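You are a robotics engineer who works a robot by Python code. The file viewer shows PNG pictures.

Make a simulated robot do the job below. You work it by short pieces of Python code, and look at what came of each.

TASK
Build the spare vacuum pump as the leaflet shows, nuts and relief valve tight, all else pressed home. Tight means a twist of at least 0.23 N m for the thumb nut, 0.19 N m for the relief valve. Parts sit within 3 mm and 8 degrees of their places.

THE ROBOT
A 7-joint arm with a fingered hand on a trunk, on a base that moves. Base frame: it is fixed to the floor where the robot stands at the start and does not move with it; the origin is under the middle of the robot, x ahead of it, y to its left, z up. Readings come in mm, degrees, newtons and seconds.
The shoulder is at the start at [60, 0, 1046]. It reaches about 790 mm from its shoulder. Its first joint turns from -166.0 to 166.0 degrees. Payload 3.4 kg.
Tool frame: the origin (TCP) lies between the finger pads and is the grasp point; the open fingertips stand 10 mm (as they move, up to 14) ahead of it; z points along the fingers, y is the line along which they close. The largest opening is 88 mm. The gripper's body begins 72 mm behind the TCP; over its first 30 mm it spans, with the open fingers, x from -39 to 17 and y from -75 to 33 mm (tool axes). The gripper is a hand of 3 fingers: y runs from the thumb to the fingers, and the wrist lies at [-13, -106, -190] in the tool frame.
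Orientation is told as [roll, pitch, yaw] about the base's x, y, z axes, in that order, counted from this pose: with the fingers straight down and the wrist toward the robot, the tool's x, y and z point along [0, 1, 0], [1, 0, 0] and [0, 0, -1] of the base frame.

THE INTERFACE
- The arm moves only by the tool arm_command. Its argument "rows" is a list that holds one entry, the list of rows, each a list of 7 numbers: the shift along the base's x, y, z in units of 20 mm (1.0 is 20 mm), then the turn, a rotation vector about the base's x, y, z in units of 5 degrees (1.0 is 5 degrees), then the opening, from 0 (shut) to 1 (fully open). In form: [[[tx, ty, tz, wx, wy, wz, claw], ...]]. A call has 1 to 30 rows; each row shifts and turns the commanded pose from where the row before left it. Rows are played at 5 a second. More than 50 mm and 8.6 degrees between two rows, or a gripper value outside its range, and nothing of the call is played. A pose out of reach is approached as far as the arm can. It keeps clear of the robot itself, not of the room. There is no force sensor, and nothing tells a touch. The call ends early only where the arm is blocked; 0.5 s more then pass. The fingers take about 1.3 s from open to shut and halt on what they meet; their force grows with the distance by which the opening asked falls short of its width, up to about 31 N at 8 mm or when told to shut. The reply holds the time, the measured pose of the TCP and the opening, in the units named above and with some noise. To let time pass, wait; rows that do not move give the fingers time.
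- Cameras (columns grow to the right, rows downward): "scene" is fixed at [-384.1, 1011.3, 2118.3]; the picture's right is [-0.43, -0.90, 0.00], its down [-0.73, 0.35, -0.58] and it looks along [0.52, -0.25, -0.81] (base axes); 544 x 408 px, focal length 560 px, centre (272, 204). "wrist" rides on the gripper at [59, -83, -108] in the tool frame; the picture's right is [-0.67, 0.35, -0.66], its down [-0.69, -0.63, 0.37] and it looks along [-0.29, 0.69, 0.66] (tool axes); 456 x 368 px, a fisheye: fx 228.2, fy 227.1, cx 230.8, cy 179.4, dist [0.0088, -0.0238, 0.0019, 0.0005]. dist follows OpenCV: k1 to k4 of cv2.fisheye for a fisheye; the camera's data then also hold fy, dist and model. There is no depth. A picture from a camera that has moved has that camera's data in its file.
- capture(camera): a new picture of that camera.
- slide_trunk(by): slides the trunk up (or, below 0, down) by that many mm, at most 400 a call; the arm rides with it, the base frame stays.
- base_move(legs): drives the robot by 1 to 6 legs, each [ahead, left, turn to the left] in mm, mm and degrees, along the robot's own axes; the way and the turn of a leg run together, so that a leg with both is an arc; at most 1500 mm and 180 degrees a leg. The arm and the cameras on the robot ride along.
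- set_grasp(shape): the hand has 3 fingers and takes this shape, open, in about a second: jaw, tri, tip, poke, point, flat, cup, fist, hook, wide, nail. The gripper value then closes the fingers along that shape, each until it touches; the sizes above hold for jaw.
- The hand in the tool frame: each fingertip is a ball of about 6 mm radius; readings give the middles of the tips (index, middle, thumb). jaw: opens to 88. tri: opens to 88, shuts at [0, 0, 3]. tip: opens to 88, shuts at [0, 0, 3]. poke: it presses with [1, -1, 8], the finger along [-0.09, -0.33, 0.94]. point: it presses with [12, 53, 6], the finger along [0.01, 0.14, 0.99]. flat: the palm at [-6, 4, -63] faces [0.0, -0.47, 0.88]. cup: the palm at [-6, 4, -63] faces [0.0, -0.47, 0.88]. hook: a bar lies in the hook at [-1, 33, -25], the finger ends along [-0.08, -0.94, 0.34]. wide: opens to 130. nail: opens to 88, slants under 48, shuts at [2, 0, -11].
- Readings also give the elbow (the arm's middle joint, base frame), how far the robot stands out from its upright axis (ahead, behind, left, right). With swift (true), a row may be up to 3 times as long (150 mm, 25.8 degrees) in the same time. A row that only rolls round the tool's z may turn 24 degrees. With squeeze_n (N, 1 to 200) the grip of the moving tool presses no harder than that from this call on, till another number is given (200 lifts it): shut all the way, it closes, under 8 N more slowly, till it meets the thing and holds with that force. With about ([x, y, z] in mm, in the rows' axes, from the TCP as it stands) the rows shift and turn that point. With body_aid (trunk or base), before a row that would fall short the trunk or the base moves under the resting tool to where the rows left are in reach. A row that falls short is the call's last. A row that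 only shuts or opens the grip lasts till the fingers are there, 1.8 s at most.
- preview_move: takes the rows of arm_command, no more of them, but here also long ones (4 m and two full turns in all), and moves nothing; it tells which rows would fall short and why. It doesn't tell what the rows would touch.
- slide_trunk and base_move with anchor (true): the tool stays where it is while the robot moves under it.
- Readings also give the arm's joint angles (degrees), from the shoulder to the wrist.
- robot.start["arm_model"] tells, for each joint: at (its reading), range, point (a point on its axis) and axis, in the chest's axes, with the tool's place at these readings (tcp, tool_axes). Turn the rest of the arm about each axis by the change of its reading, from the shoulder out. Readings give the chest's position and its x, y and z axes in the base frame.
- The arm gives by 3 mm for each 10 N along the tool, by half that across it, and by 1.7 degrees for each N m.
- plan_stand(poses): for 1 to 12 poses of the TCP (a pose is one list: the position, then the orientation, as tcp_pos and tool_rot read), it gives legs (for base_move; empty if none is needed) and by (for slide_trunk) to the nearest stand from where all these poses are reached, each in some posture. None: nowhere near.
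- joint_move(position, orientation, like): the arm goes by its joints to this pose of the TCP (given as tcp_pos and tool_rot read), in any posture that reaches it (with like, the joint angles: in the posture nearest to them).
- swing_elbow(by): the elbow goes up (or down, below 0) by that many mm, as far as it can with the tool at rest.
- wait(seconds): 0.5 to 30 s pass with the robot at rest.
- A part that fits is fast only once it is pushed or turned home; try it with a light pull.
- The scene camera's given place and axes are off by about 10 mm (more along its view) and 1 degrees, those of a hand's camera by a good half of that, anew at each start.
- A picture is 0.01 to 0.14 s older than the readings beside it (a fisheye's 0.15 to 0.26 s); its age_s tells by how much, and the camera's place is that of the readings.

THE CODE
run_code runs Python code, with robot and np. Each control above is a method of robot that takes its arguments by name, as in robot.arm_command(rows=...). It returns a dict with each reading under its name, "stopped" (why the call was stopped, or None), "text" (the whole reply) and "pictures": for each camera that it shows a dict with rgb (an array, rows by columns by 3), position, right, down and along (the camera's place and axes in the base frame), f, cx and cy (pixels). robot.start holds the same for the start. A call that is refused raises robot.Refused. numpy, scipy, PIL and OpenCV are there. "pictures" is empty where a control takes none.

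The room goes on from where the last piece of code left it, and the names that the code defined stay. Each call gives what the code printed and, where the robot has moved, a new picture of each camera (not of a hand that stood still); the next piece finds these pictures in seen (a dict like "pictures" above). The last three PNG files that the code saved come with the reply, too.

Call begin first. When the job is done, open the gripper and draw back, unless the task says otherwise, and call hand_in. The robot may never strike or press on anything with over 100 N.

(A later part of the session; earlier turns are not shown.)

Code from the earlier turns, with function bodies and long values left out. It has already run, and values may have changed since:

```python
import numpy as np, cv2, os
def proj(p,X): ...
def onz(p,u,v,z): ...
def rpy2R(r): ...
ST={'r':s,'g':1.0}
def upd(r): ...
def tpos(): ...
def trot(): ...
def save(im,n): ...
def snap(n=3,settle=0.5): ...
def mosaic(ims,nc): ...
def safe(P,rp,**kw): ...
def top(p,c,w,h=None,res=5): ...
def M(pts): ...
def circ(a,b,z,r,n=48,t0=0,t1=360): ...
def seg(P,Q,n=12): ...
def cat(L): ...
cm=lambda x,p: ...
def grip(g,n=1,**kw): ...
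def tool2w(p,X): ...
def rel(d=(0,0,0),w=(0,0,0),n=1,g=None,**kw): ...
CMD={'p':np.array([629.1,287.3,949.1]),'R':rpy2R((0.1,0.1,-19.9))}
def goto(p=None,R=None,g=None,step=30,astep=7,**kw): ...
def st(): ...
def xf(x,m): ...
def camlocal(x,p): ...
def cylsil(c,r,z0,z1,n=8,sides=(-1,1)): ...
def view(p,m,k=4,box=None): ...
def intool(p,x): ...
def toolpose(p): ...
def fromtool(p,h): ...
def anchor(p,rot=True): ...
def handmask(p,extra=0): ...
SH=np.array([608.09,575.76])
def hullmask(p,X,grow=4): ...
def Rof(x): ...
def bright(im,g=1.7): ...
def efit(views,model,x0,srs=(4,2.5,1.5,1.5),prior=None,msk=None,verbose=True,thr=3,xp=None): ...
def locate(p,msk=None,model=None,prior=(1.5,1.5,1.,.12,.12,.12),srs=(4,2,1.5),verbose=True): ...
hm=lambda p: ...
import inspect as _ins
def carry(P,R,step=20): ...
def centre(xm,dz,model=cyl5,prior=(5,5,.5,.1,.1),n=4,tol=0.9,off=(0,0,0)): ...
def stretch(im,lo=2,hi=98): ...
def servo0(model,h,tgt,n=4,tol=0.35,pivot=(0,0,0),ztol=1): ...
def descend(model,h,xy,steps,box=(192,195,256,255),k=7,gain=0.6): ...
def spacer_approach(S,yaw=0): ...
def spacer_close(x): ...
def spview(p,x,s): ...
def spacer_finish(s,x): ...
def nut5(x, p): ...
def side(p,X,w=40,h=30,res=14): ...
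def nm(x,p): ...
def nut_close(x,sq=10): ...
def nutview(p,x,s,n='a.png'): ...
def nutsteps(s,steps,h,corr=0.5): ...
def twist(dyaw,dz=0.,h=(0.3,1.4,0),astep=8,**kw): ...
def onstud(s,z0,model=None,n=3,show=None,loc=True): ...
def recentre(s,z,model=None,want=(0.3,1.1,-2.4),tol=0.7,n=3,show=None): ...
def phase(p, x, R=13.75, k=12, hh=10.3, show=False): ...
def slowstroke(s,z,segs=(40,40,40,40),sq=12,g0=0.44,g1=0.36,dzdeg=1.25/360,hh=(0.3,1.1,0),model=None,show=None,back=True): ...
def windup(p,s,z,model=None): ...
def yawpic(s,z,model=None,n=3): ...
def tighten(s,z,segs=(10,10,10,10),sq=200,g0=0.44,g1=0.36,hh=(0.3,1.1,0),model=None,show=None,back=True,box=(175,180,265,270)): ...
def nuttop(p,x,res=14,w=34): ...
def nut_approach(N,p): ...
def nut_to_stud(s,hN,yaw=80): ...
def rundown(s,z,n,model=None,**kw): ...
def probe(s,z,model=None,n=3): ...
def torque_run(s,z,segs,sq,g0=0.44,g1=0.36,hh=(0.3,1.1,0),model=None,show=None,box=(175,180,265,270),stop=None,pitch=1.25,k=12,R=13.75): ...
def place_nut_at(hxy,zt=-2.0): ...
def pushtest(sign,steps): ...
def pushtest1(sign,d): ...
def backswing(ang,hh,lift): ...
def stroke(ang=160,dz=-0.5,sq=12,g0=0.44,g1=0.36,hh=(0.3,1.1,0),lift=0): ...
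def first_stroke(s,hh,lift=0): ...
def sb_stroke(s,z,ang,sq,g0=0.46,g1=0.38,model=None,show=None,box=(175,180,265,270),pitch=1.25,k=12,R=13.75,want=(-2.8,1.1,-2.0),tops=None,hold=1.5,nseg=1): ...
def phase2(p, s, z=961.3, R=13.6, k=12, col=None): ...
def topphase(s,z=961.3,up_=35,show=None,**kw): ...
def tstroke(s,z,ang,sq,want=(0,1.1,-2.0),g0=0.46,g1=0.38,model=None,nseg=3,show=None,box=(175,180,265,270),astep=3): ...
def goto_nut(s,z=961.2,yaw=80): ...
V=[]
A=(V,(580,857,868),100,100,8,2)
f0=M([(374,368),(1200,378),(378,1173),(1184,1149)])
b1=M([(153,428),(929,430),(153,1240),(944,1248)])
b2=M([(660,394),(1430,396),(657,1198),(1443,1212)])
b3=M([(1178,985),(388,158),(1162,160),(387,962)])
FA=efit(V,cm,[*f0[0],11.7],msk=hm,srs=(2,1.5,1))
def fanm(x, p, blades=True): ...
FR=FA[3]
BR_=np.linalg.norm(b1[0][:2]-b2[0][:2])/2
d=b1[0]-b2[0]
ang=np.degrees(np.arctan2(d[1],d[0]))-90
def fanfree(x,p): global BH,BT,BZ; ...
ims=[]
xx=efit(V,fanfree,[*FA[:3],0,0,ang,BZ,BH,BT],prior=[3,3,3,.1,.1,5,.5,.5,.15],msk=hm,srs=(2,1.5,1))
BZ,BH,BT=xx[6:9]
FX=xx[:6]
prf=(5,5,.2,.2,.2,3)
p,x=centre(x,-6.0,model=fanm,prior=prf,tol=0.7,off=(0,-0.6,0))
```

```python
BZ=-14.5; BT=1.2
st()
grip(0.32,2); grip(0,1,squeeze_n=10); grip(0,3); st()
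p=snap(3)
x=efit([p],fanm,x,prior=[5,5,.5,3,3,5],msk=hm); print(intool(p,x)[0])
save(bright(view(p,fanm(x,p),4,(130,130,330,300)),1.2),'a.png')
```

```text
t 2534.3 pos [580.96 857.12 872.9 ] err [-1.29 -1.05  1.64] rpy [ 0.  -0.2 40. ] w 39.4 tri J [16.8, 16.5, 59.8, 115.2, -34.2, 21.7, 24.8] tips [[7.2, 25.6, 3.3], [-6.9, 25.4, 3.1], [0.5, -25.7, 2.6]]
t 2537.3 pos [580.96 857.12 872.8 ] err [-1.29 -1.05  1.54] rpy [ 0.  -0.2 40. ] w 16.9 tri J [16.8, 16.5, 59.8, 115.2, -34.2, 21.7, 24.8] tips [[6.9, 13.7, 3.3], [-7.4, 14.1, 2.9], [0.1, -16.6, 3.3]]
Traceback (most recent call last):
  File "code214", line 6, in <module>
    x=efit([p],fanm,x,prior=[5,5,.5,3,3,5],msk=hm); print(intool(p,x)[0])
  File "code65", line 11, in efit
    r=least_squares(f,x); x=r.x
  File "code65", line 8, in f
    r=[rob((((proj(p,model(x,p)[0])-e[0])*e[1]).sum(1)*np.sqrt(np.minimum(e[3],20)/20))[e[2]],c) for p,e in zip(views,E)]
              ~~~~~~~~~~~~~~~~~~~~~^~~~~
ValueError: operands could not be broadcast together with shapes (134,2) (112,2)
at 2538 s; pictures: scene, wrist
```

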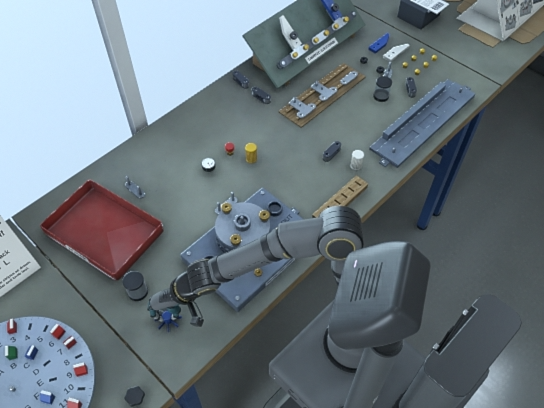

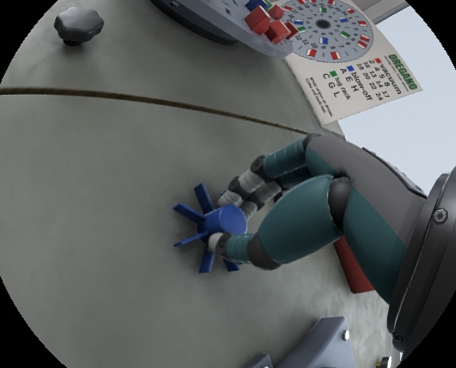

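```python
def mkfan(x0,p0):
    c0=camlocal(x0,p0); bl=[]
    for k in range(8):
        t=np.radians(45*k); u=np.array([np.cos(t),np.sin(t),0]); n=np.array([-u[1],u[0],0])
        if abs(n@c0)<12: continue
        bl.append((u,n,np.sign(n@c0),15 if u@c0>-20 else 24))
    def m(x,p):
        c=camlocal(x,p); L=[circ(0,0,0,FR,36),cylsil(c,FR,-11,-1,5)]
        for u,n,sg,r0 in bl:
            L.append(seg(u*r0-sg*n*BT+[0,0,BZ],u*(BR_-1.5)-sg*n*BT+[0,0,BZ],6))
            L.append(seg(u*max(r0,18)+sg*n*BT+[0,0,BZ-BH],u*(BR_-1.5)+sg*n*BT+[0,0,BZ-BH],5))
        return xf(x,cat(L))
    return m
print(FR,BZ,BH,BT,BR_,x)
fanh=lambda x,p: fanm(x,p,False)
fM=mkfan(x,p)
x=efit([p],fM,x,prior=[5,5,.3,2,2,5],msk=hm); print(intool(p,x)[0])
x2=efit([p],fanh,x,prior=[5,5,.3,.5,.5,.01],msk=hm); print(intool(p,x2)[0])
save(mosaic([bright(view(p,fM(x,p),7,(165,175,265,285)),1.5),bright(view(p,None,7,(165,175,265,285)),1.5)],2),'a.png')
```

```text
11.768971534541246 -14.5 8.675511835830505 1.2 32.668449442910955 [581.68 857.64 874.99  -0.41  -0.46   4.06]
  fit [582.27 856.55 874.94   1.04   0.47   8.94] n 48 med 0.22
[-0.99  0.18 -2.34]
  fit [582.91 857.89 874.96   0.98   0.42   8.94] n 17 med 0.04
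[-0.37  1.52 -2.35]
Traceback (most recent call last):
  File "code215", line 20, in <module>
    save(mosaic([bright(view(p,fM(x,p),7,(165,175,265,285)),1.5),bright(view(p,None,7,(165,175,265,285)),1.5)],2),'a.png')
                                                                        ~~~~^^^^^^^^^^^^^^^^^^^^^^^^^^^^
  File "code44", line 14, in view
    def view(p,m,k=4,box=None): return draw(p,m[0] if isinstance(m,tuple) else m,k,box)
                                       ~~~~^^^^^^^^^^^^^^^^^^^^^^^^^^^^^^^^^^^^^^^^^^^^
  File "code35", line 41, in draw
    for u,v in uv: cv2.circle(im,(int(round(((u-box[0]+.5)*k-.5)*8)),int(round(((v-box[1]+.5)*k-.5)*8))),8,col,-1,cv2.LINE_AA,3)
        ^^^
TypeError: cannot unpack non-iterable numpy.float64 object
at 2538 s; pictures: none, as the robot has not moved
```

```python
def raw(p,k,box):
    return cv2.resize(p['rgb'][box[1]:box[3],box[0]:box[2]],None,fx=k,fy=k,interpolation=cv2.INTER_CUBIC)
hF=intool(p,x); pF0=p
rel((0,0,15),n=3); p=snap(3); st()
x=efit([p],fM,fromtool(p,hF),prior=[5,5,.3,3,3,5],msk=hm); print(intool(p,x)[0])
bx=(165,175,265,285)
save(np.hstack([bright(view(p,fM(x,p),6,bx),1.5),bright(raw(p,6,bx),1.5)]),'a.png')
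```

```text
t 2539.4 pos [581.   858.07 886.9 ] err [-1.25 -0.1   0.64] rpy [ 0.  -0.2 40. ] w 16.6 tri J [20.3, 15.4, 63.5, 114.1, -30.6, 23.8, 21.5] tips [[7.6, 13.9, 4.4], [-7.4, 14.1, 2.9], [0.7, -15.4, 3.0]]
  fit [581.65 857.14 889.82   4.    -2.09   7.83] n 49 med 0.2
[-0.77 -0.34 -2.38]
at 2539 s; pictures: scene, wrist, a.png
```

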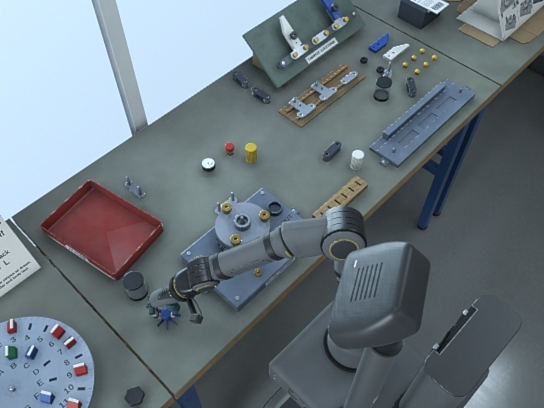

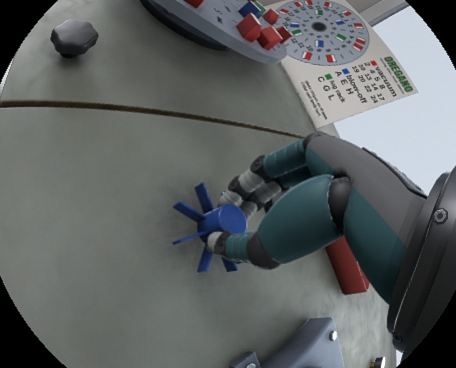

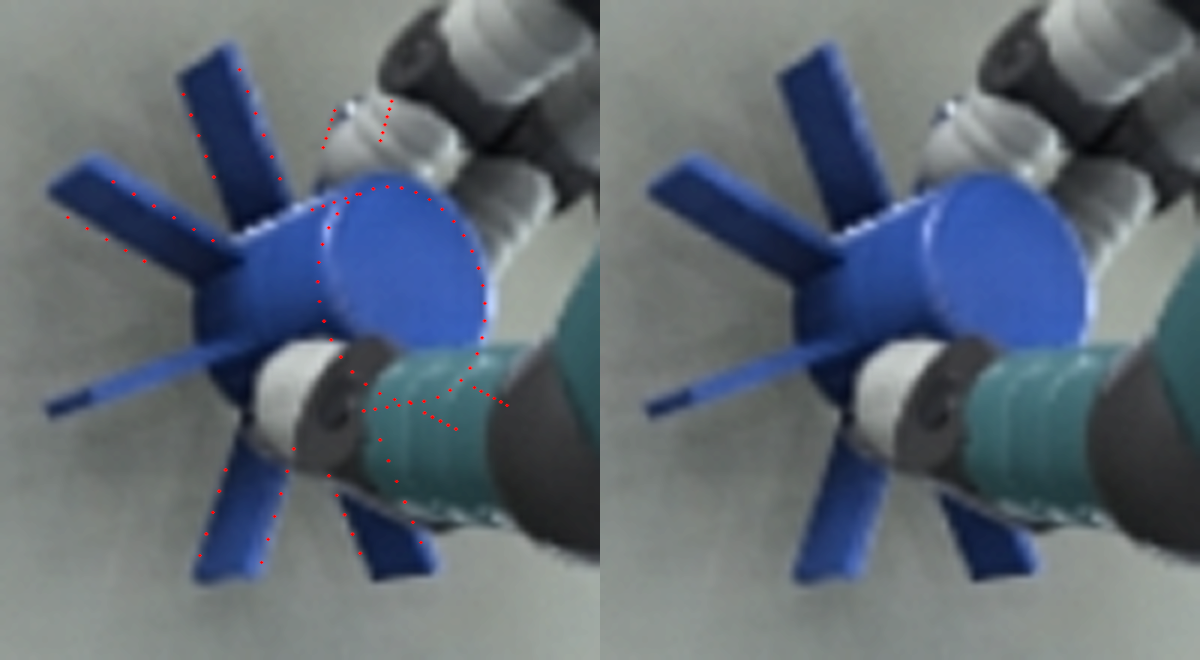

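```python
def fanh(x,p):
    c=camlocal(x,p); return xf(x,cat([circ(0,0,0,FR,60),cylsil(c,FR,-13,-1,8)]))
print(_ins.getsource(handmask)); print(hm)
x=efit([p],fanh,fromtool(p,hF)*[1,1,1,0,0,1]+[.6,1.3,0,0,0,0],prior=[5,5,.2,2,2,.01],msk=hm,srs=(2,1.5,1)); print(intool(p,x)[0])
m=hm(p) if callable(hm) else hm
save(np.hstack([bright(view(p,fanh(x,p),6,bx),1.5),cv2.resize(np.dstack([m[bx[1]:bx[3],bx[0]:bx[2]]]*3).astype(np.uint8)*(255 if m.max()<=1 else 1),None,fx=6,fy=6,interpolation=0)//2+raw(p,6,bx)//2]),'a.png')
```

```text
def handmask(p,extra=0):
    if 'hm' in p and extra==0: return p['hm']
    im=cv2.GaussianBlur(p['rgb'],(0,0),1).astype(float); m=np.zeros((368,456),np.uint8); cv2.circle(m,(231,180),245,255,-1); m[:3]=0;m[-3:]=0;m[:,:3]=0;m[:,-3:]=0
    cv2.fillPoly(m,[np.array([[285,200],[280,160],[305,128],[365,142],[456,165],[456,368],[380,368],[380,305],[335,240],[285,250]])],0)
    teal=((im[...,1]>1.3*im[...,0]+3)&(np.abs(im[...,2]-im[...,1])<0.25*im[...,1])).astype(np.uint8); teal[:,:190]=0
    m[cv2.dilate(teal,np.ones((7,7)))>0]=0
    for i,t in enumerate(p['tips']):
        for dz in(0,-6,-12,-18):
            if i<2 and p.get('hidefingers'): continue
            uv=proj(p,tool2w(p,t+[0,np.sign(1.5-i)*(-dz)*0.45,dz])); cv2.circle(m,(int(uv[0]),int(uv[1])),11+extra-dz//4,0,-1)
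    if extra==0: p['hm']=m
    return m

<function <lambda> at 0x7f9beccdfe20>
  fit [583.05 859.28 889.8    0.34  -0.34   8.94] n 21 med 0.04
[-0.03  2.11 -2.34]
at 2539 s; pictures: a.png
```

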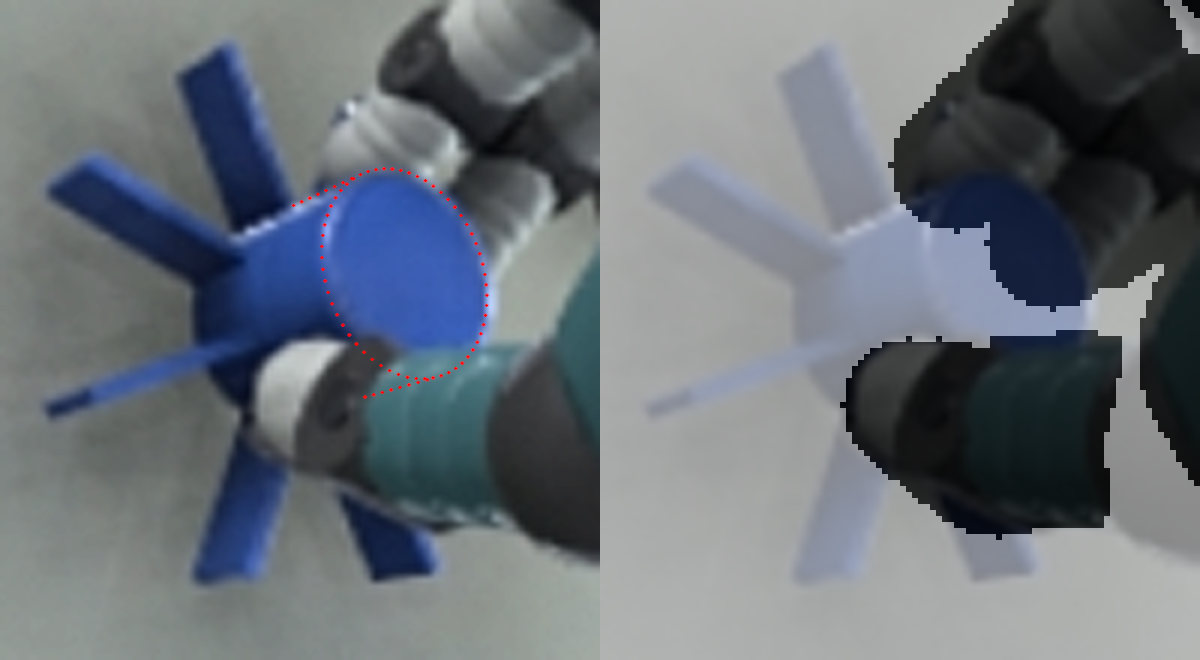

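```python
def blue(p):
    q=dict(p); f=p['rgb'].astype(np.float32); b=(f[...,2]-f[...,0])/(f.sum(2)+30)
    g=np.clip(b*600+20,0,255); q['rgb']=np.dstack([g]*3).astype(np.uint8); q['fl']=np.dstack([g]*3).astype(np.float32); return q
save(np.hstack([raw(blue(p),6,bx),raw(blue(pF0),6,bx)]),'a.png')
```

```text
at 2539 s; pictures: a.png
```

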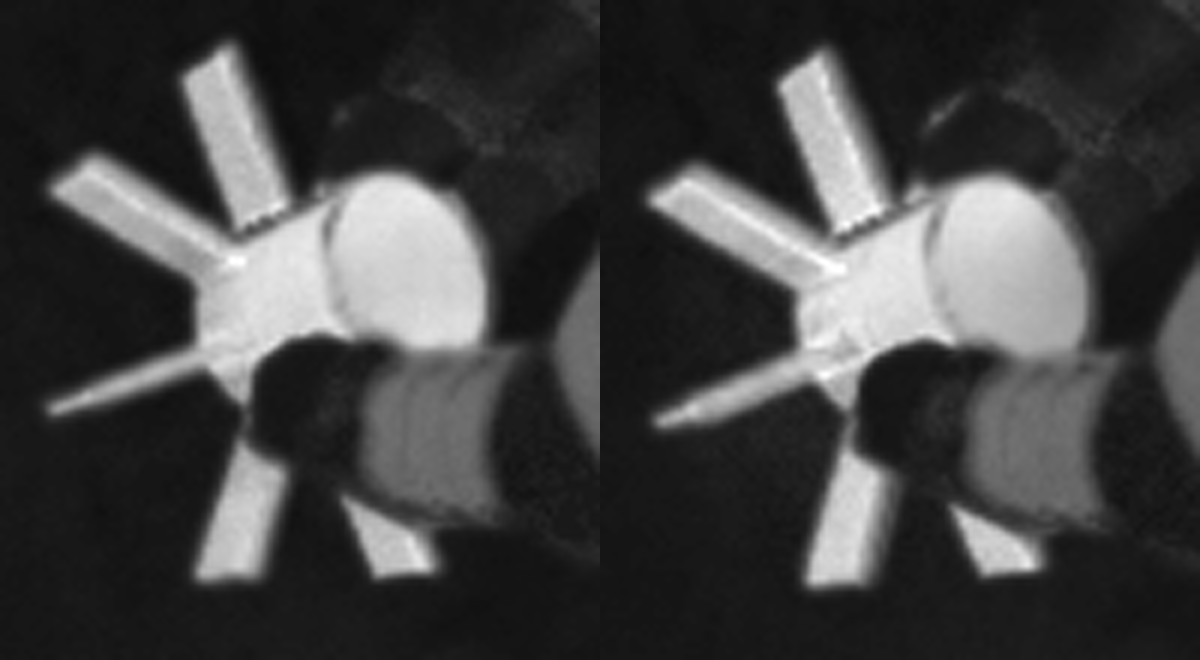

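```python
def tm(p):
    q=dict(p); q.pop('hm',None); q['hidefingers']=True; return handmask(q)
def fanh(x,p):
    c=camlocal(x,p); t=np.degrees(np.arctan2(c[1],c[0]))
    return xf(x,cat([circ(0,0,0,FR,60),cylsil(c,FR,-15,-1,10),circ(0,0,-24,FR,16,t-60,t+60)]))
ims=[]
for q,z in((pF0,875.3),(p,889.9)):
    x0=fromtool(q,hF)*[1,1,0,0,0,1]+[.6,1.3,z,0,0,0]
    xx=efit([q],fanh,x0,prior=[5,5,.2,5,5,.01],msk=tm,srs=(2,1.5,1)); print(intool(q,xx)[0])
    ims.append(bright(view(q,fanh(xx,q),6,bx),1.5))
save(np.hstack(ims),'a.png')
```

```text
fit [582.5  857.76 875.37   0.59   0.64   8.94] n 68 med 0.1
[-0.21  1.13 -2.77]
  fit [582.61 859.06 890.05  -0.26   0.68   8.94] n 70 med 0.15
[ 0.08  1.63 -2.6 ]
at 2539 s; pictures: a.png
```

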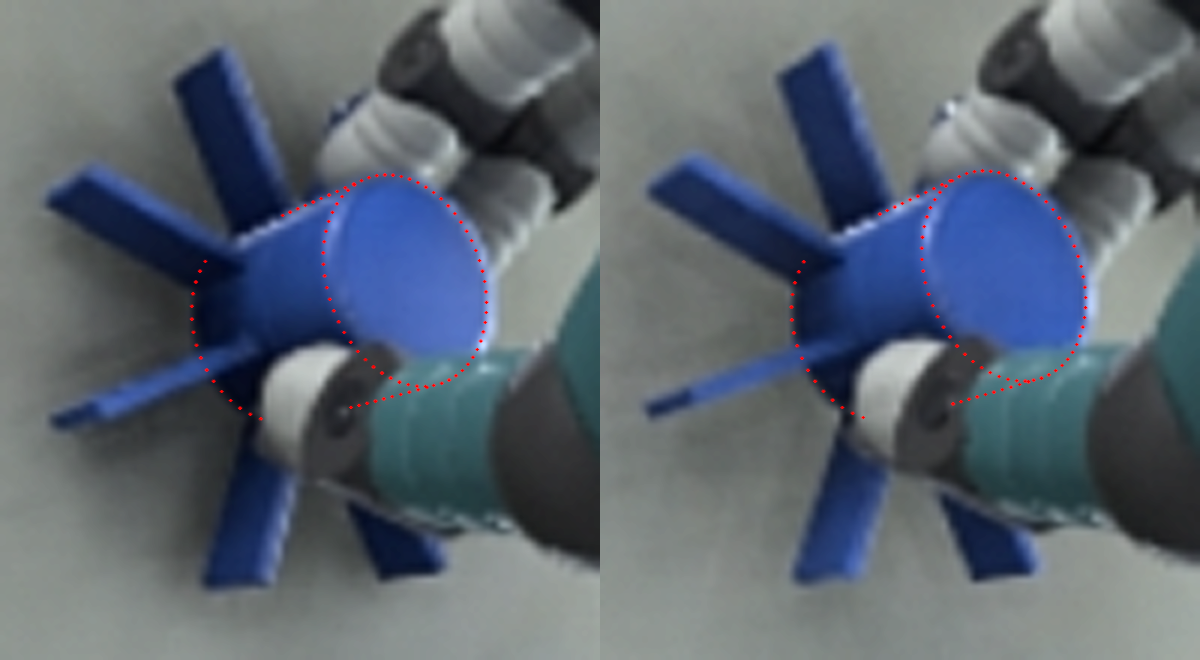

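```python
x=xx.copy()
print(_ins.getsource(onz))
for u,v in [(208,62),(72,175),(70,403),(228,580),(405,575)]:
    P=np.ravel(onz(p,[bx[0]+u/6-.5,bx[1]+v/6-.5],x[2]-19.5)); d=P-x[:3]; print(np.hypot(*d[:2]).round(1),(np.degrees(np.arctan2(d[1],d[0]))%45).round(1))
hF=intool(p,x)
goto((*CMD['p'][:2],1030),step=20)
carry((SH[0],SH[1],1030),rpy2R((0,0,33)))
p=snap(3); st()
```

```text
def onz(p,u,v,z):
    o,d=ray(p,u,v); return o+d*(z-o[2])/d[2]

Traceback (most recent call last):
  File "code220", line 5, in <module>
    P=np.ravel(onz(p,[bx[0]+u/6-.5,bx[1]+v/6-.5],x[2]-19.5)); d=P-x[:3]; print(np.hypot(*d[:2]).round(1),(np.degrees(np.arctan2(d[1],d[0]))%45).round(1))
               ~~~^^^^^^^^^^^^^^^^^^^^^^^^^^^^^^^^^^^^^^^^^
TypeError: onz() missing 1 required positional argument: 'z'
at 2539 s; pictures: none, as the robot has not moved
```

```python
for u,v in [(208,62),(72,175),(70,403),(228,580),(405,575)]:
    P=onz(p,bx[0]+u/6-.5,bx[1]+v/6-.5,x[2]-19.5); d=P-x[:3]; print(np.hypot(*d[:2]).round(1),(np.degrees(np.arctan2(d[1],d[0]))%45).round(1))
hF=intool(p,x)
goto((*CMD['p'][:2],1030),step=20)
carry((SH[0],SH[1],1030),rpy2R((0,0,33)))
p=snap(3); st()
```

```text
32.3 3.5
32.3 5.3
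32.9 5.6
33.3 6.7
33.8 5.9
J [ 97.  43. 118. 106. -31.  60. -10.] clear 149 hub
t 2546.0 pos [ 609.31  577.16 1029.2 ] err [ 1.22  1.4  -0.8 ] rpy [ 0.1 -0.2 32.8] w 16.1 tri J [95.5, 43.6, 118.1, 105.7, -32.4, 60.0, -8.8] tips [[7.3, 14.1, 2.6], [-6.7, 14.8, 2.4], [0.2, -14.9, 2.9]]
at 2546 s; pictures: scene, wrist
```

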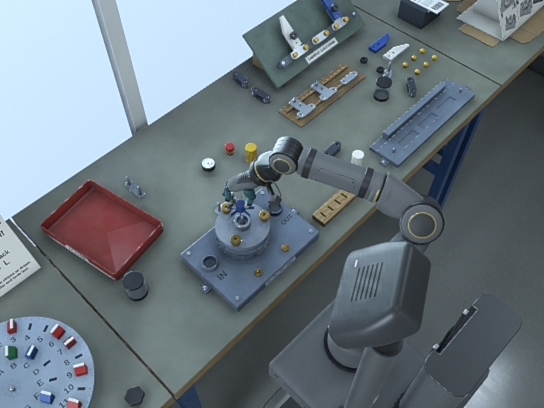

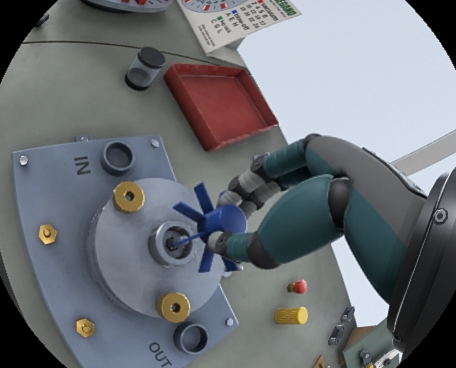

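```python
def look(model,h,msk=None,pz=.2,pt=3,hull=None,n=3,srs=(2.5,1.5,1)):
    p=snap(n); x0=fromtool(p,h)
    X=model(x0,p)[0] if hull is None else hull(x0,p)
    locate(p,hullmask(p,X),verbose=False)
    x=efit([p],model,fromtool(p,h),prior=[3,3,pz,pt,pt,.01],msk=msk or tm,srs=srs,verbose=False)
    return p,x
def servo2(model,h,tgt,pivot,n=5,tol=.35,hull=None,**kw):
    for i in range(n):
        p,x=look(model,h,hull=hull,**kw); pv=x[:3]+Rof(x)@np.array(pivot,float); d=np.array(tgt,float)-pv
        print('  part',x[:5],'d',d,'h',intool(p,x)[0],'off',p['off'][:3])
        if (np.hypot(*d[:2])<tol and abs(d[2])<1) or i==n-1: break
        rel(d*(1 if np.linalg.norm(d)>3 else 0.8),n=int(np.ceil(np.linalg.norm(d)/8)))
    return p,x
fhull=lambda x,p: xf(x,cat([circ(0,0,0,13,12),circ(0,0,-14,33,16),circ(0,0,-24,33,16)]))[0]
rel((0,0,-10),(0,0,1.8),n=2)
p,x=servo2(fanh,hF,(608.3,575.8,981),(0,0,-24),hull=fhull)
bx=(140,175,265,295)
save(np.hstack([bright(view(p,cat([fanh(x,p),circ(608.3,575.8,972,4,20),circ(608.3,575.8,959,21,40)]),6,bx),1.5),bright(raw(p,6,bx),1.5)]),'a.png'); st()
```

```text
part [ 608.86  576.38 1022.9    -0.12    1.22] d [ -0.05  -0.53 -17.9 ] h [-0.27  1.42 -2.59] off [-0.93 -0.67  0.25]
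  part [ 608.78  575.05 1004.1    -1.34    2.03] d [0.37 1.31 0.88] h [-0.68  1.6  -2.49] off [ 0.3  -0.21  0.39]
  part [ 608.6   576.53 1005.13   -1.24    1.1 ] d [ 0.16 -0.21 -0.14] h [-0.12  1.49 -2.56] off [-0.26 -0.44 -0.09]
t 2550.3 pos [ 608.13  576.   1002.5 ] err [-0.2  -0.28 -0.3 ] rpy [-0.1 -0.3 34.7] w 16.6 tri J [95.6, 45.5, 115.8, 110.0, -33.8, 56.3, -10.5] tips [[7.7, 12.8, 4.4], [-6.7, 14.8, 2.4], [0.3, -15.1, 1.4]]
at 2550 s; pictures: scene, wrist, a.png
```

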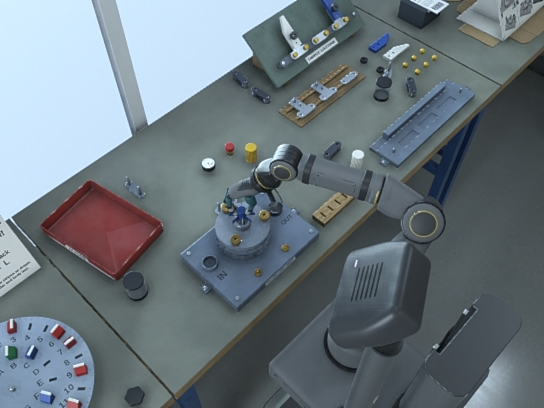

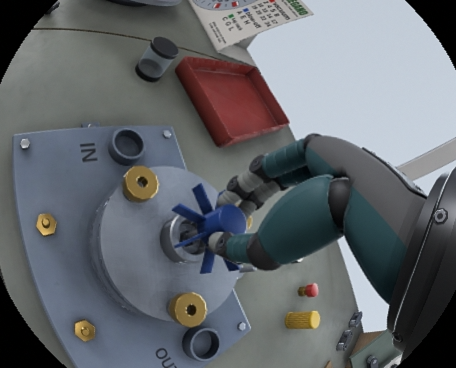

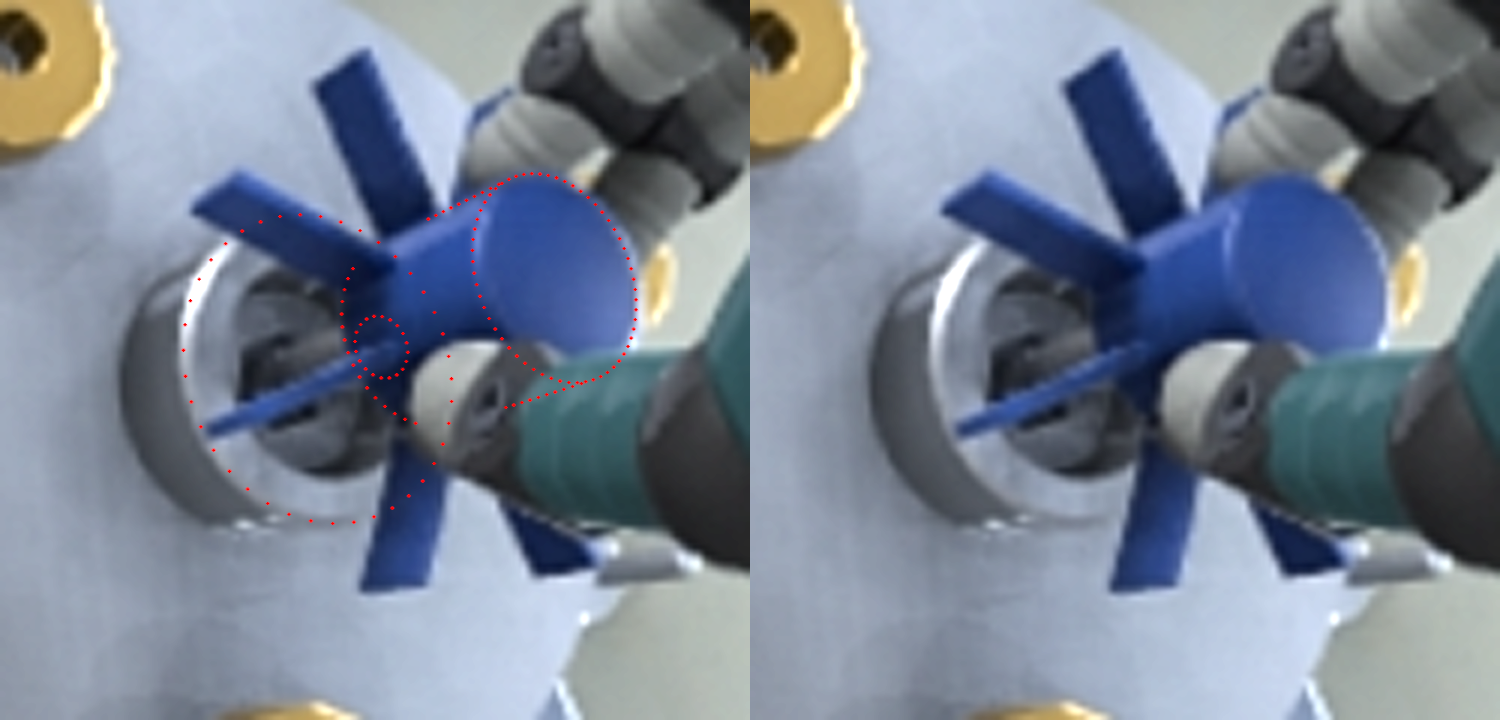

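```python
def down(model,h,steps,hull=None,xy=None,pivot=(0,0,0),box=None,k=4,**kw):
    ims=[]; d=np.zeros(2)
    for dz in steps:
        rel((d[0],d[1],-dz),n=max(1,int(abs(dz)/2))); p,x=look(model,h,hull=hull,n=2,**kw); pv=x[:3]+Rof(x)@np.array(pivot,float)
        print('  tcp',round(p['tp'][2],1),'cmd',round(CMD['p'][2],1),'part',x[:5],'pv',pv[:2],'h',intool(p,x)[0],p['tips'][[0,2]].tolist())
        if xy is not None: d=np.clip(0.5*(np.array(xy)-pv[:2]),-.5,.5)
        if box: ims.append(bright(view(p,model(x,p),k,box),1.5))
    return p,x,ims
p,x,ims=down(fanh,hF,[4,3,3,3],hull=fhull,xy=(608.3,575.8),pivot=(0,0,-24),box=bx,pz=.5)
save(mosaic(ims,2),'a.png')
```

```text
tcp 997.6 cmd 998.8 part [ 608.15  576.83 1001.5    -1.06    1.11] pv [607.69 576.38] h [-0.02  1.58 -2.51] [[7.7, 12.8, 4.4], [0.3, -15.1, 1.4]]
  tcp 994.8 cmd 995.8 part [608.18 577.06 998.41  -0.9    0.85] pv [607.82 576.68] h [ 0.01  1.46 -2.59] [[7.7, 12.8, 4.4], [0.3, -15.1, 1.4]]
  tcp 992.9 cmd 992.8 part [608.52 576.66 996.06  -1.45   1.31] pv [607.97 576.05] h [-0.05  1.65 -2.4 ] [[7.7, 12.8, 4.4], [0.3, -15.1, 1.4]]
  tcp 989.7 cmd 989.8 part [609.68 576.25 992.12  -1.61   2.38] pv [608.68 575.58] h [-0.19  2.11 -1.78] [[7.9, 14.5, 4.0], [1.6, -15.0, 2.6]]
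at 2555 s; pictures: scene, wrist, a.png
```

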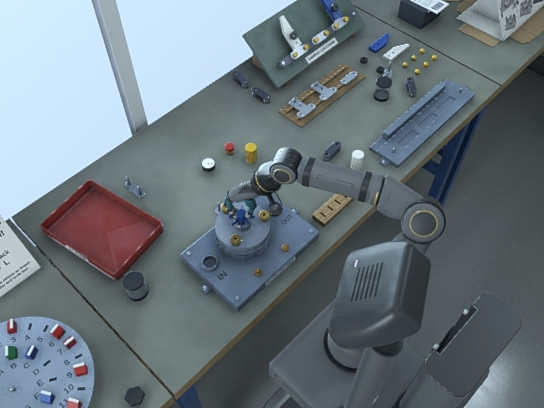

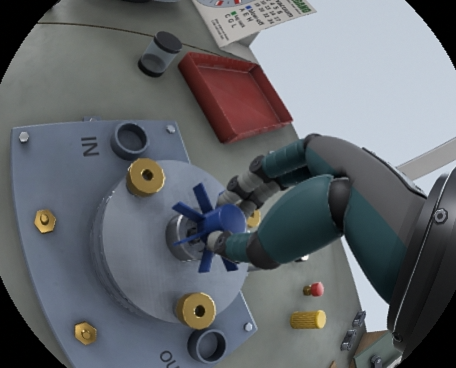

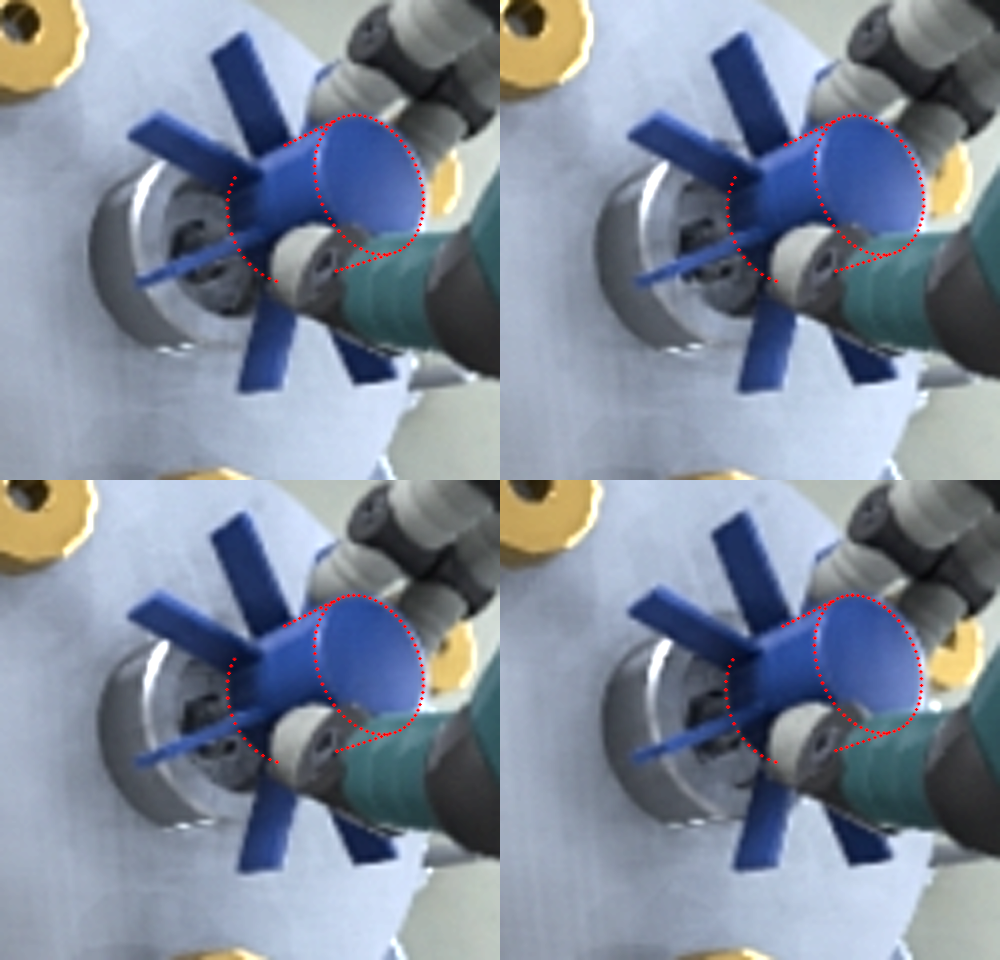

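```python
p,x,ims=down(fanh,hF,[2,2,2,2],hull=fhull,box=bx,pz=.5)
save(mosaic(ims,2),'a.png')
```

```text
tcp 987.7 cmd 987.8 part [608.86 576.79 990.7   -1.86  -0.03] pv [608.86 576.79] h [ 0.41  1.52 -2.3 ] [[7.9, 14.5, 4.0], [1.6, -15.6, 2.5]]
  tcp 986.6 cmd 985.8 part [608.86 576.82 989.39  -2.1    0.89] pv [608.86 576.82] h [ 0.06  1.72 -2.31] [[7.9, 14.5, 4.0], [1.6, -15.6, 2.5]]
  tcp 983.8 cmd 983.8 part [609.04 576.38 987.26  -1.54   1.39] pv [609.04 576.38] h [ 0.03  1.66 -2.37] [[7.9, 14.5, 4.0], [1.6, -15.6, 2.5]]
  tcp 981.9 cmd 981.8 part [609.46 576.   985.2   -1.4    3.25] pv [609.46 576.  ] h [-0.41  1.88 -2.43] [[7.9, 14.5, 4.0], [0.1, -15.3, 1.5]]
at 2559 s; pictures: scene, wrist, a.png
```

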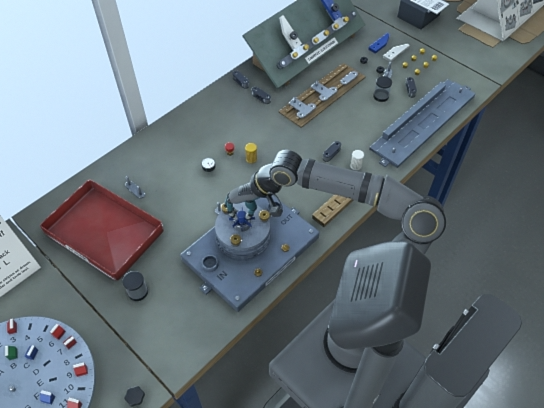

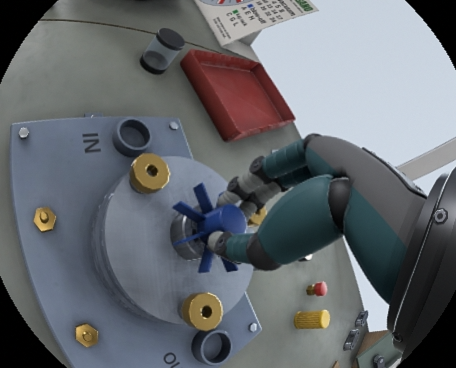

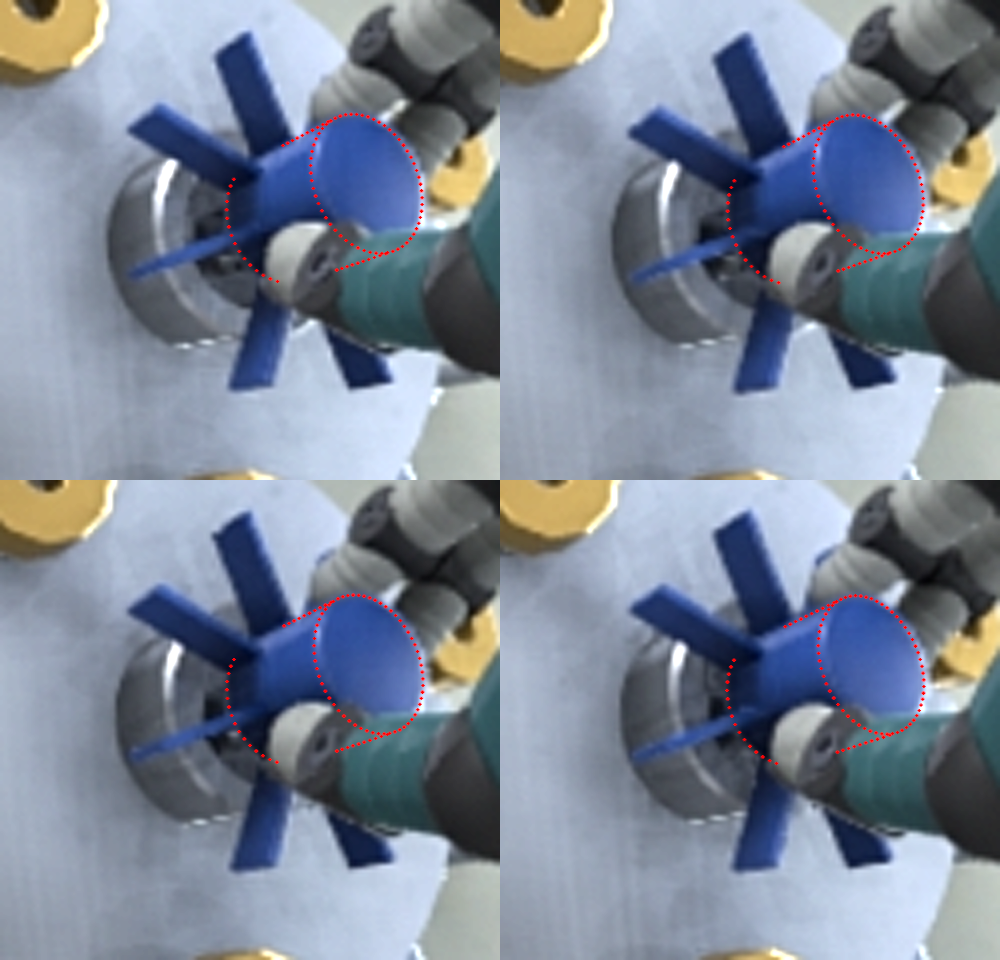

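```python
p,x,ims=down(fanh,hF,[1.5,1.5,1.5,1.5],hull=fhull,box=bx,pz=1)
save(mosaic(ims,2),'a.png')
```

```text
tcp 981.5 cmd 980.3 part [606.81 575.48 987.34  -0.56   1.06] pv [606.81 575.48] h [ 0.79 -0.48 -5.55] [[7.9, 14.5, 4.0], [0.1, -15.3, 1.5]]
  tcp 979.6 cmd 978.8 part [608.93 575.68 983.24   0.58   2.65] pv [608.93 575.68] h [-0.41  1.41 -2.89] [[7.1, 11.6, 2.8], [-0.2, -13.8, 1.7]]
  tcp 978.1 cmd 977.3 part [609.   575.87 982.49  -0.86   2.28] pv [609.   575.87] h [-0.65  1.33 -2.68] [[7.1, 11.6, 2.8], [-0.2, -13.8, 1.7]]
  tcp 977.8 cmd 975.8 part [609.16 576.08 982.33  -0.47   2.14] pv [609.16 576.08] h [-0.32  1.56 -2.76] [[7.1, 11.6, 2.8], [-0.2, -13.8, 1.7]]
at 2563 s; pictures: scene, wrist, a.png
```

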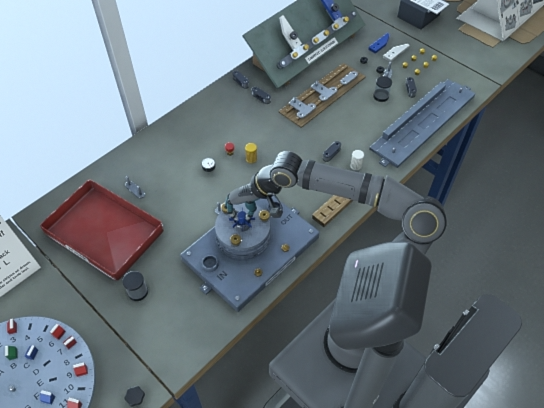

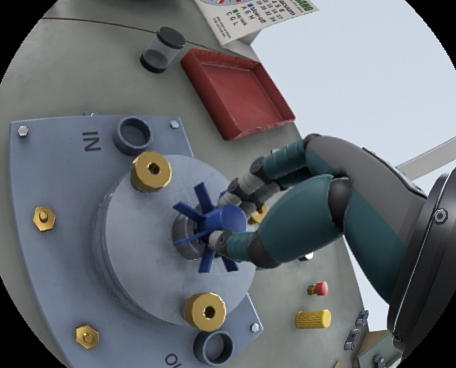

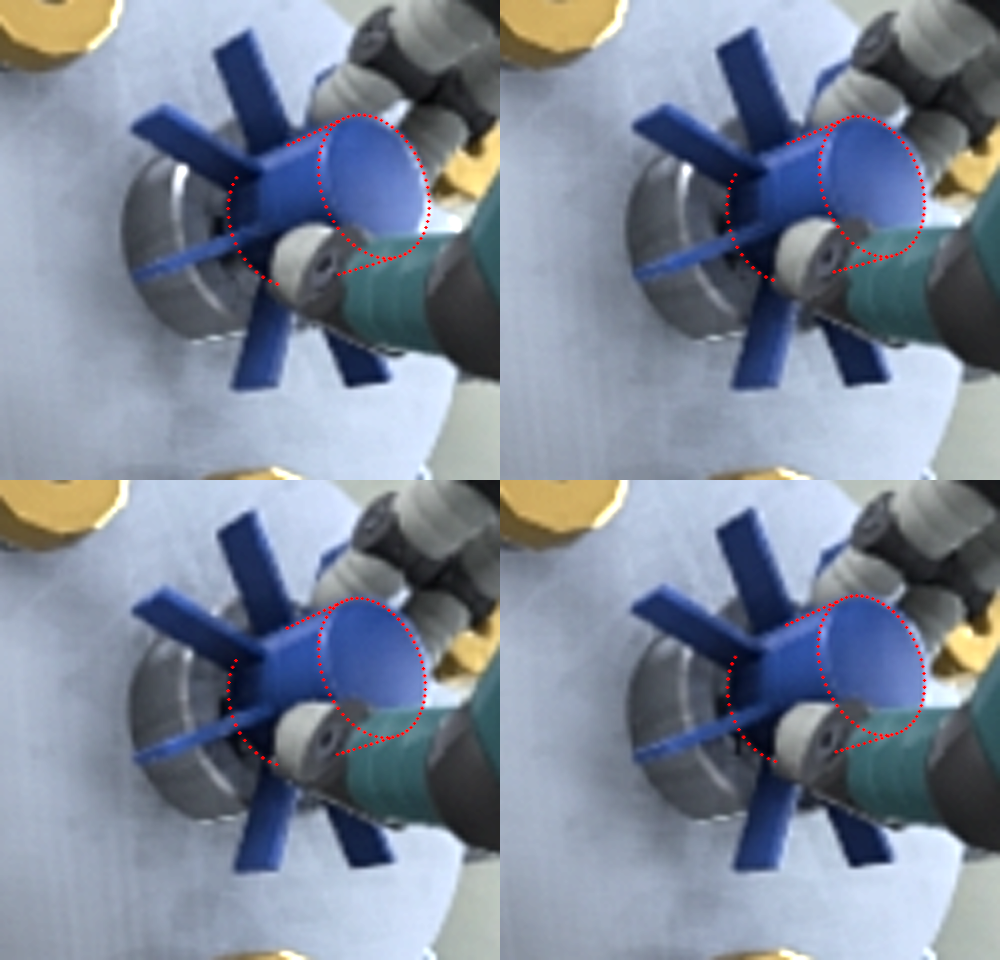

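```python
hF2=intool(p,x)
p,x,ims=down(fanh,hF2,[1.5,1.5],hull=fhull,box=bx,pz=1)
rel((0,0,3),n=2); grip(0.45,3); rel((0,0,20),n=3)
V=[]; p=snap(3); locate(p,hullmask(p,fhull(x,p))); V.append(p)
xs=efit([p],fanh,np.r_[608.3,575.8,982.4,0,0,0],prior=[.3,.3,3,1,1,.01],msk=hm)
save(mosaic(ims+[bright(view(p,fanh(xs,p),4,(120,175,245,295)),1.5)],2),'a.png'); st()
```

```text
tcp 977.7 cmd 974.3 part [609.2  576.07 982.38  -0.86   2.04] pv [609.2  576.07] h [-0.33  1.63 -2.95] [[7.1, 11.6, 2.8], [-0.2, -13.8, 1.7]]
  tcp 977.8 cmd 972.8 part [608.72 575.84 982.74  -0.76   1.09] pv [608.72 575.84] h [-0.34  1.31 -3.45] [[7.1, 11.6, 2.8], [-0.2, -13.8, 1.7]]
  loc [-0.69 -0.27 -0.2   0.03 -0.09  0.01] n 169 med 0.15
  fit [608.33 575.85 983.98  -0.23   1.98   0.  ] n 86 med 0.27
t 2569.6 pos [609.25 575.27 996.5 ] err [ 0.2  -0.15  0.7 ] rpy [-0.  -0.2 34.7] w 39.1 tri J [95.7, 45.7, 115.1, 110.8, -34.1, 55.3, -10.6] tips [[6.4, 25.9, 3.5], [-7.3, 25.9, 3.8], [0.4, -26.7, 3.5]]
at 2570 s; pictures: scene, wrist, a.png
```

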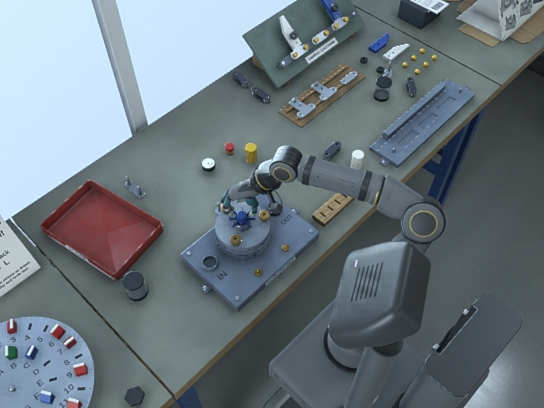

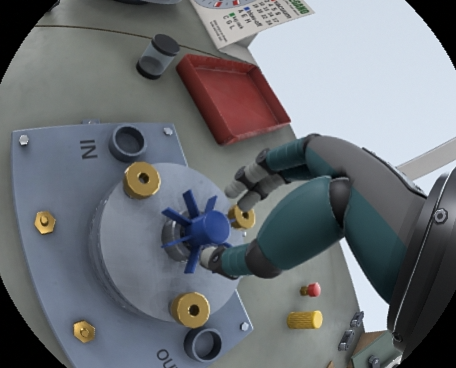

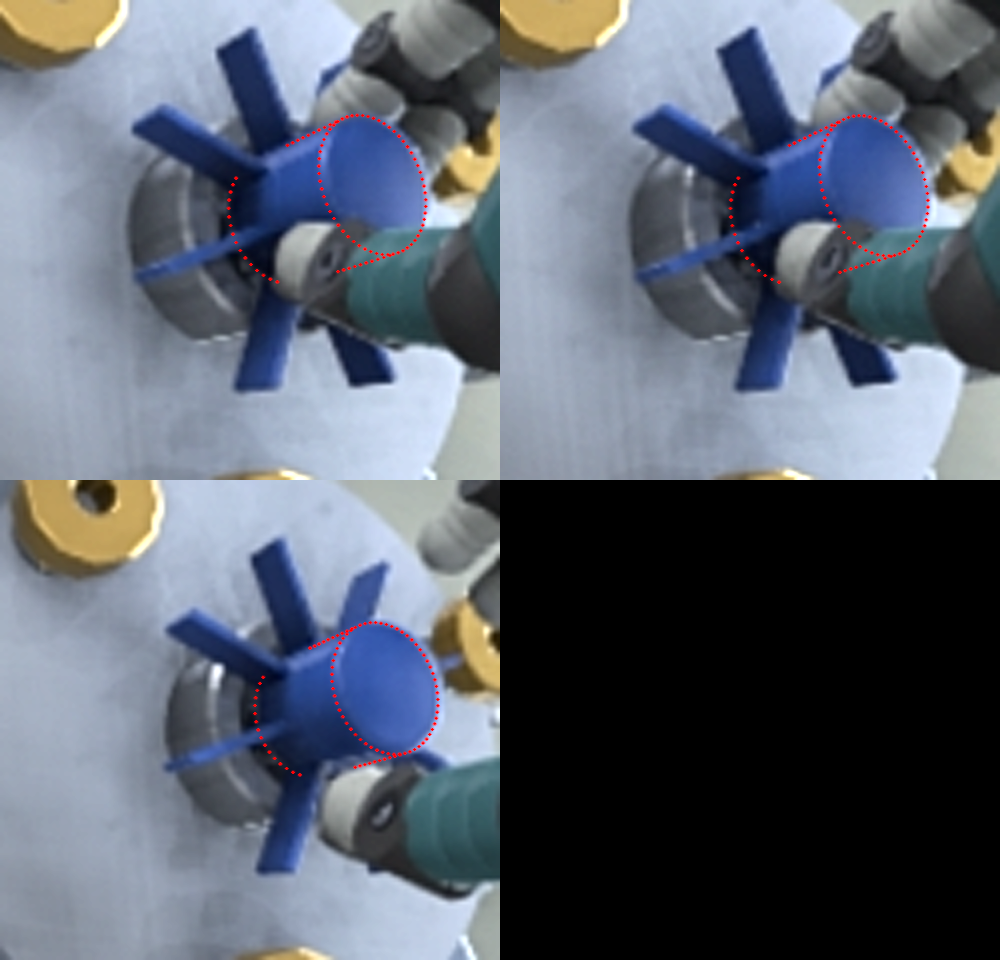

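```python
rel((0,0,25),n=2); upd(robot.set_grasp(shape='poke')); st(); print(ST['g'])
p=snap(2); locate(p,hullmask(p,fhull(xs,p)))
xs=efit([p],fanh,xs,prior=[.3,.3,3,1,1,.01],msk=hm)
print(toolpose(p)[0], tool2w(p,np.array([1,-1,8.])), [tool2w(p,t) for t in p['tips']])
```

```text
t 2572.1 pos [ 610.08  574.64 1020.5 ] err [ 1.03 -0.79 -0.3 ] rpy [-0.  -0.2 34.7] w 0.0 poke J [94.9, 44.8, 116.9, 106.5, -32.7, 59.3, -10.9] tips [[1.6, 2.5, 3.7], [-7.9, -3.1, -36.8], [10.1, 1.6, -31.4]]
0.45
  loc [-1.57 -0.91  0.08 -0.   -0.06  0.03] n 176 med 0.13
  fit [608.4  575.88 983.9   -1.42   3.55   0.  ] n 91 med 0.19
[ 608.39  574.45 1021.29] [ 608.47  575.56 1013.09] [array([ 608.24,  576.74, 1018.49]), array([ 612.06,  567.24, 1060.39]), array([ 603.27,  579.64, 1054.08])]
at 2573 s; pictures: scene, wrist
```

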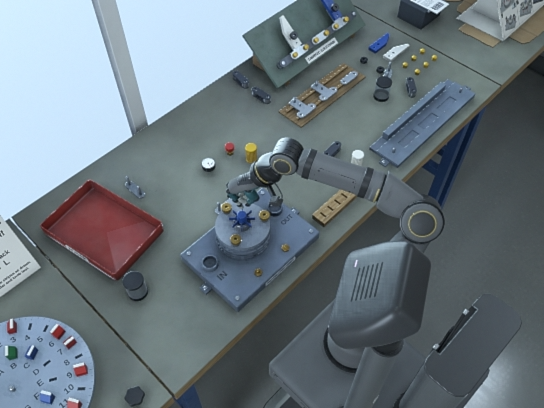

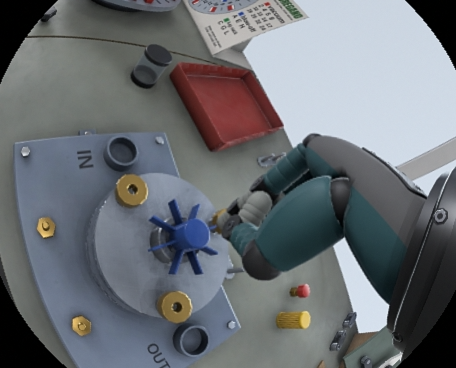

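```python
def press(ztop,maxlag=8.5,step=2,nmax=12,pre=13):
    ST['g']=1.0
    goto((*CMD['p'][:2],ztop+pre),step=10,squeeze_n=200); upd(robot.wait(seconds=.5))
    for i in range(nmax):
        rel((0,0,-step)); upd(robot.wait(seconds=.5)); t=np.array(ST['r']['fingertips'][0]); tp=tpos(); tw=tp+trot()@t
        print('  cmd',round(CMD['p'][2],1),'tcp',tp.round(1),'tip',t,'tipw',tw.round(1),ST['r']['stopped'])
        if tp[2]-CMD['p'][2]>maxlag or abs(t[1]-2.5)>5: break
    q=snap(1,0); goto((*CMD['p'][:2],ztop+35),step=8); return q
q=press(984)
p=snap(3); locate(p,hullmask(p,fhull(xs,p)))
xs=efit([p],fanh,xs,prior=[.3,.3,3,1,1,.01],msk=hm)
save(np.hstack([raw(q,4,(140,170,270,290)),view(p,fanh(xs,p),4,(140,170,270,290))]),'a.png')
```

```text
cmd 995.0 tcp [609.5 575.8 994.6] tip [2.  0.1 2.3] tipw [608.4 577.5 992.3] None
  cmd 993.0 tcp [609.4 575.7 994.2] tip [2.  0.1 2.3] tipw [608.4 577.4 991.9] None
  cmd 991.0 tcp [610.9 575.1 993.5] tip [ 2.3 -1.   1.7] tipw [608.8 576.4 991.8] None
  cmd 989.0 tcp [611.  575.1 993.3] tip [ 2.3 -1.   1.7] tipw [608.9 576.5 991.6] None
  cmd 987.0 tcp [610.8 575.1 993.7] tip [1.9 0.1 3.1] tipw [609.8 576.8 990.6] None
  cmd 985.0 tcp [610.8 575.2 993.7] tip [1.9 0.2 3.2] tipw [610.  576.9 990.5] None
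  loc [-1.64  0.01 -0.54  0.03 -0.06  0.08] n 177 med 0.12
  fit [608.39 575.91 983.92  -0.75   4.69   0.  ] n 92 med 0.18
at 2583 s; pictures: scene, wrist, a.png
```

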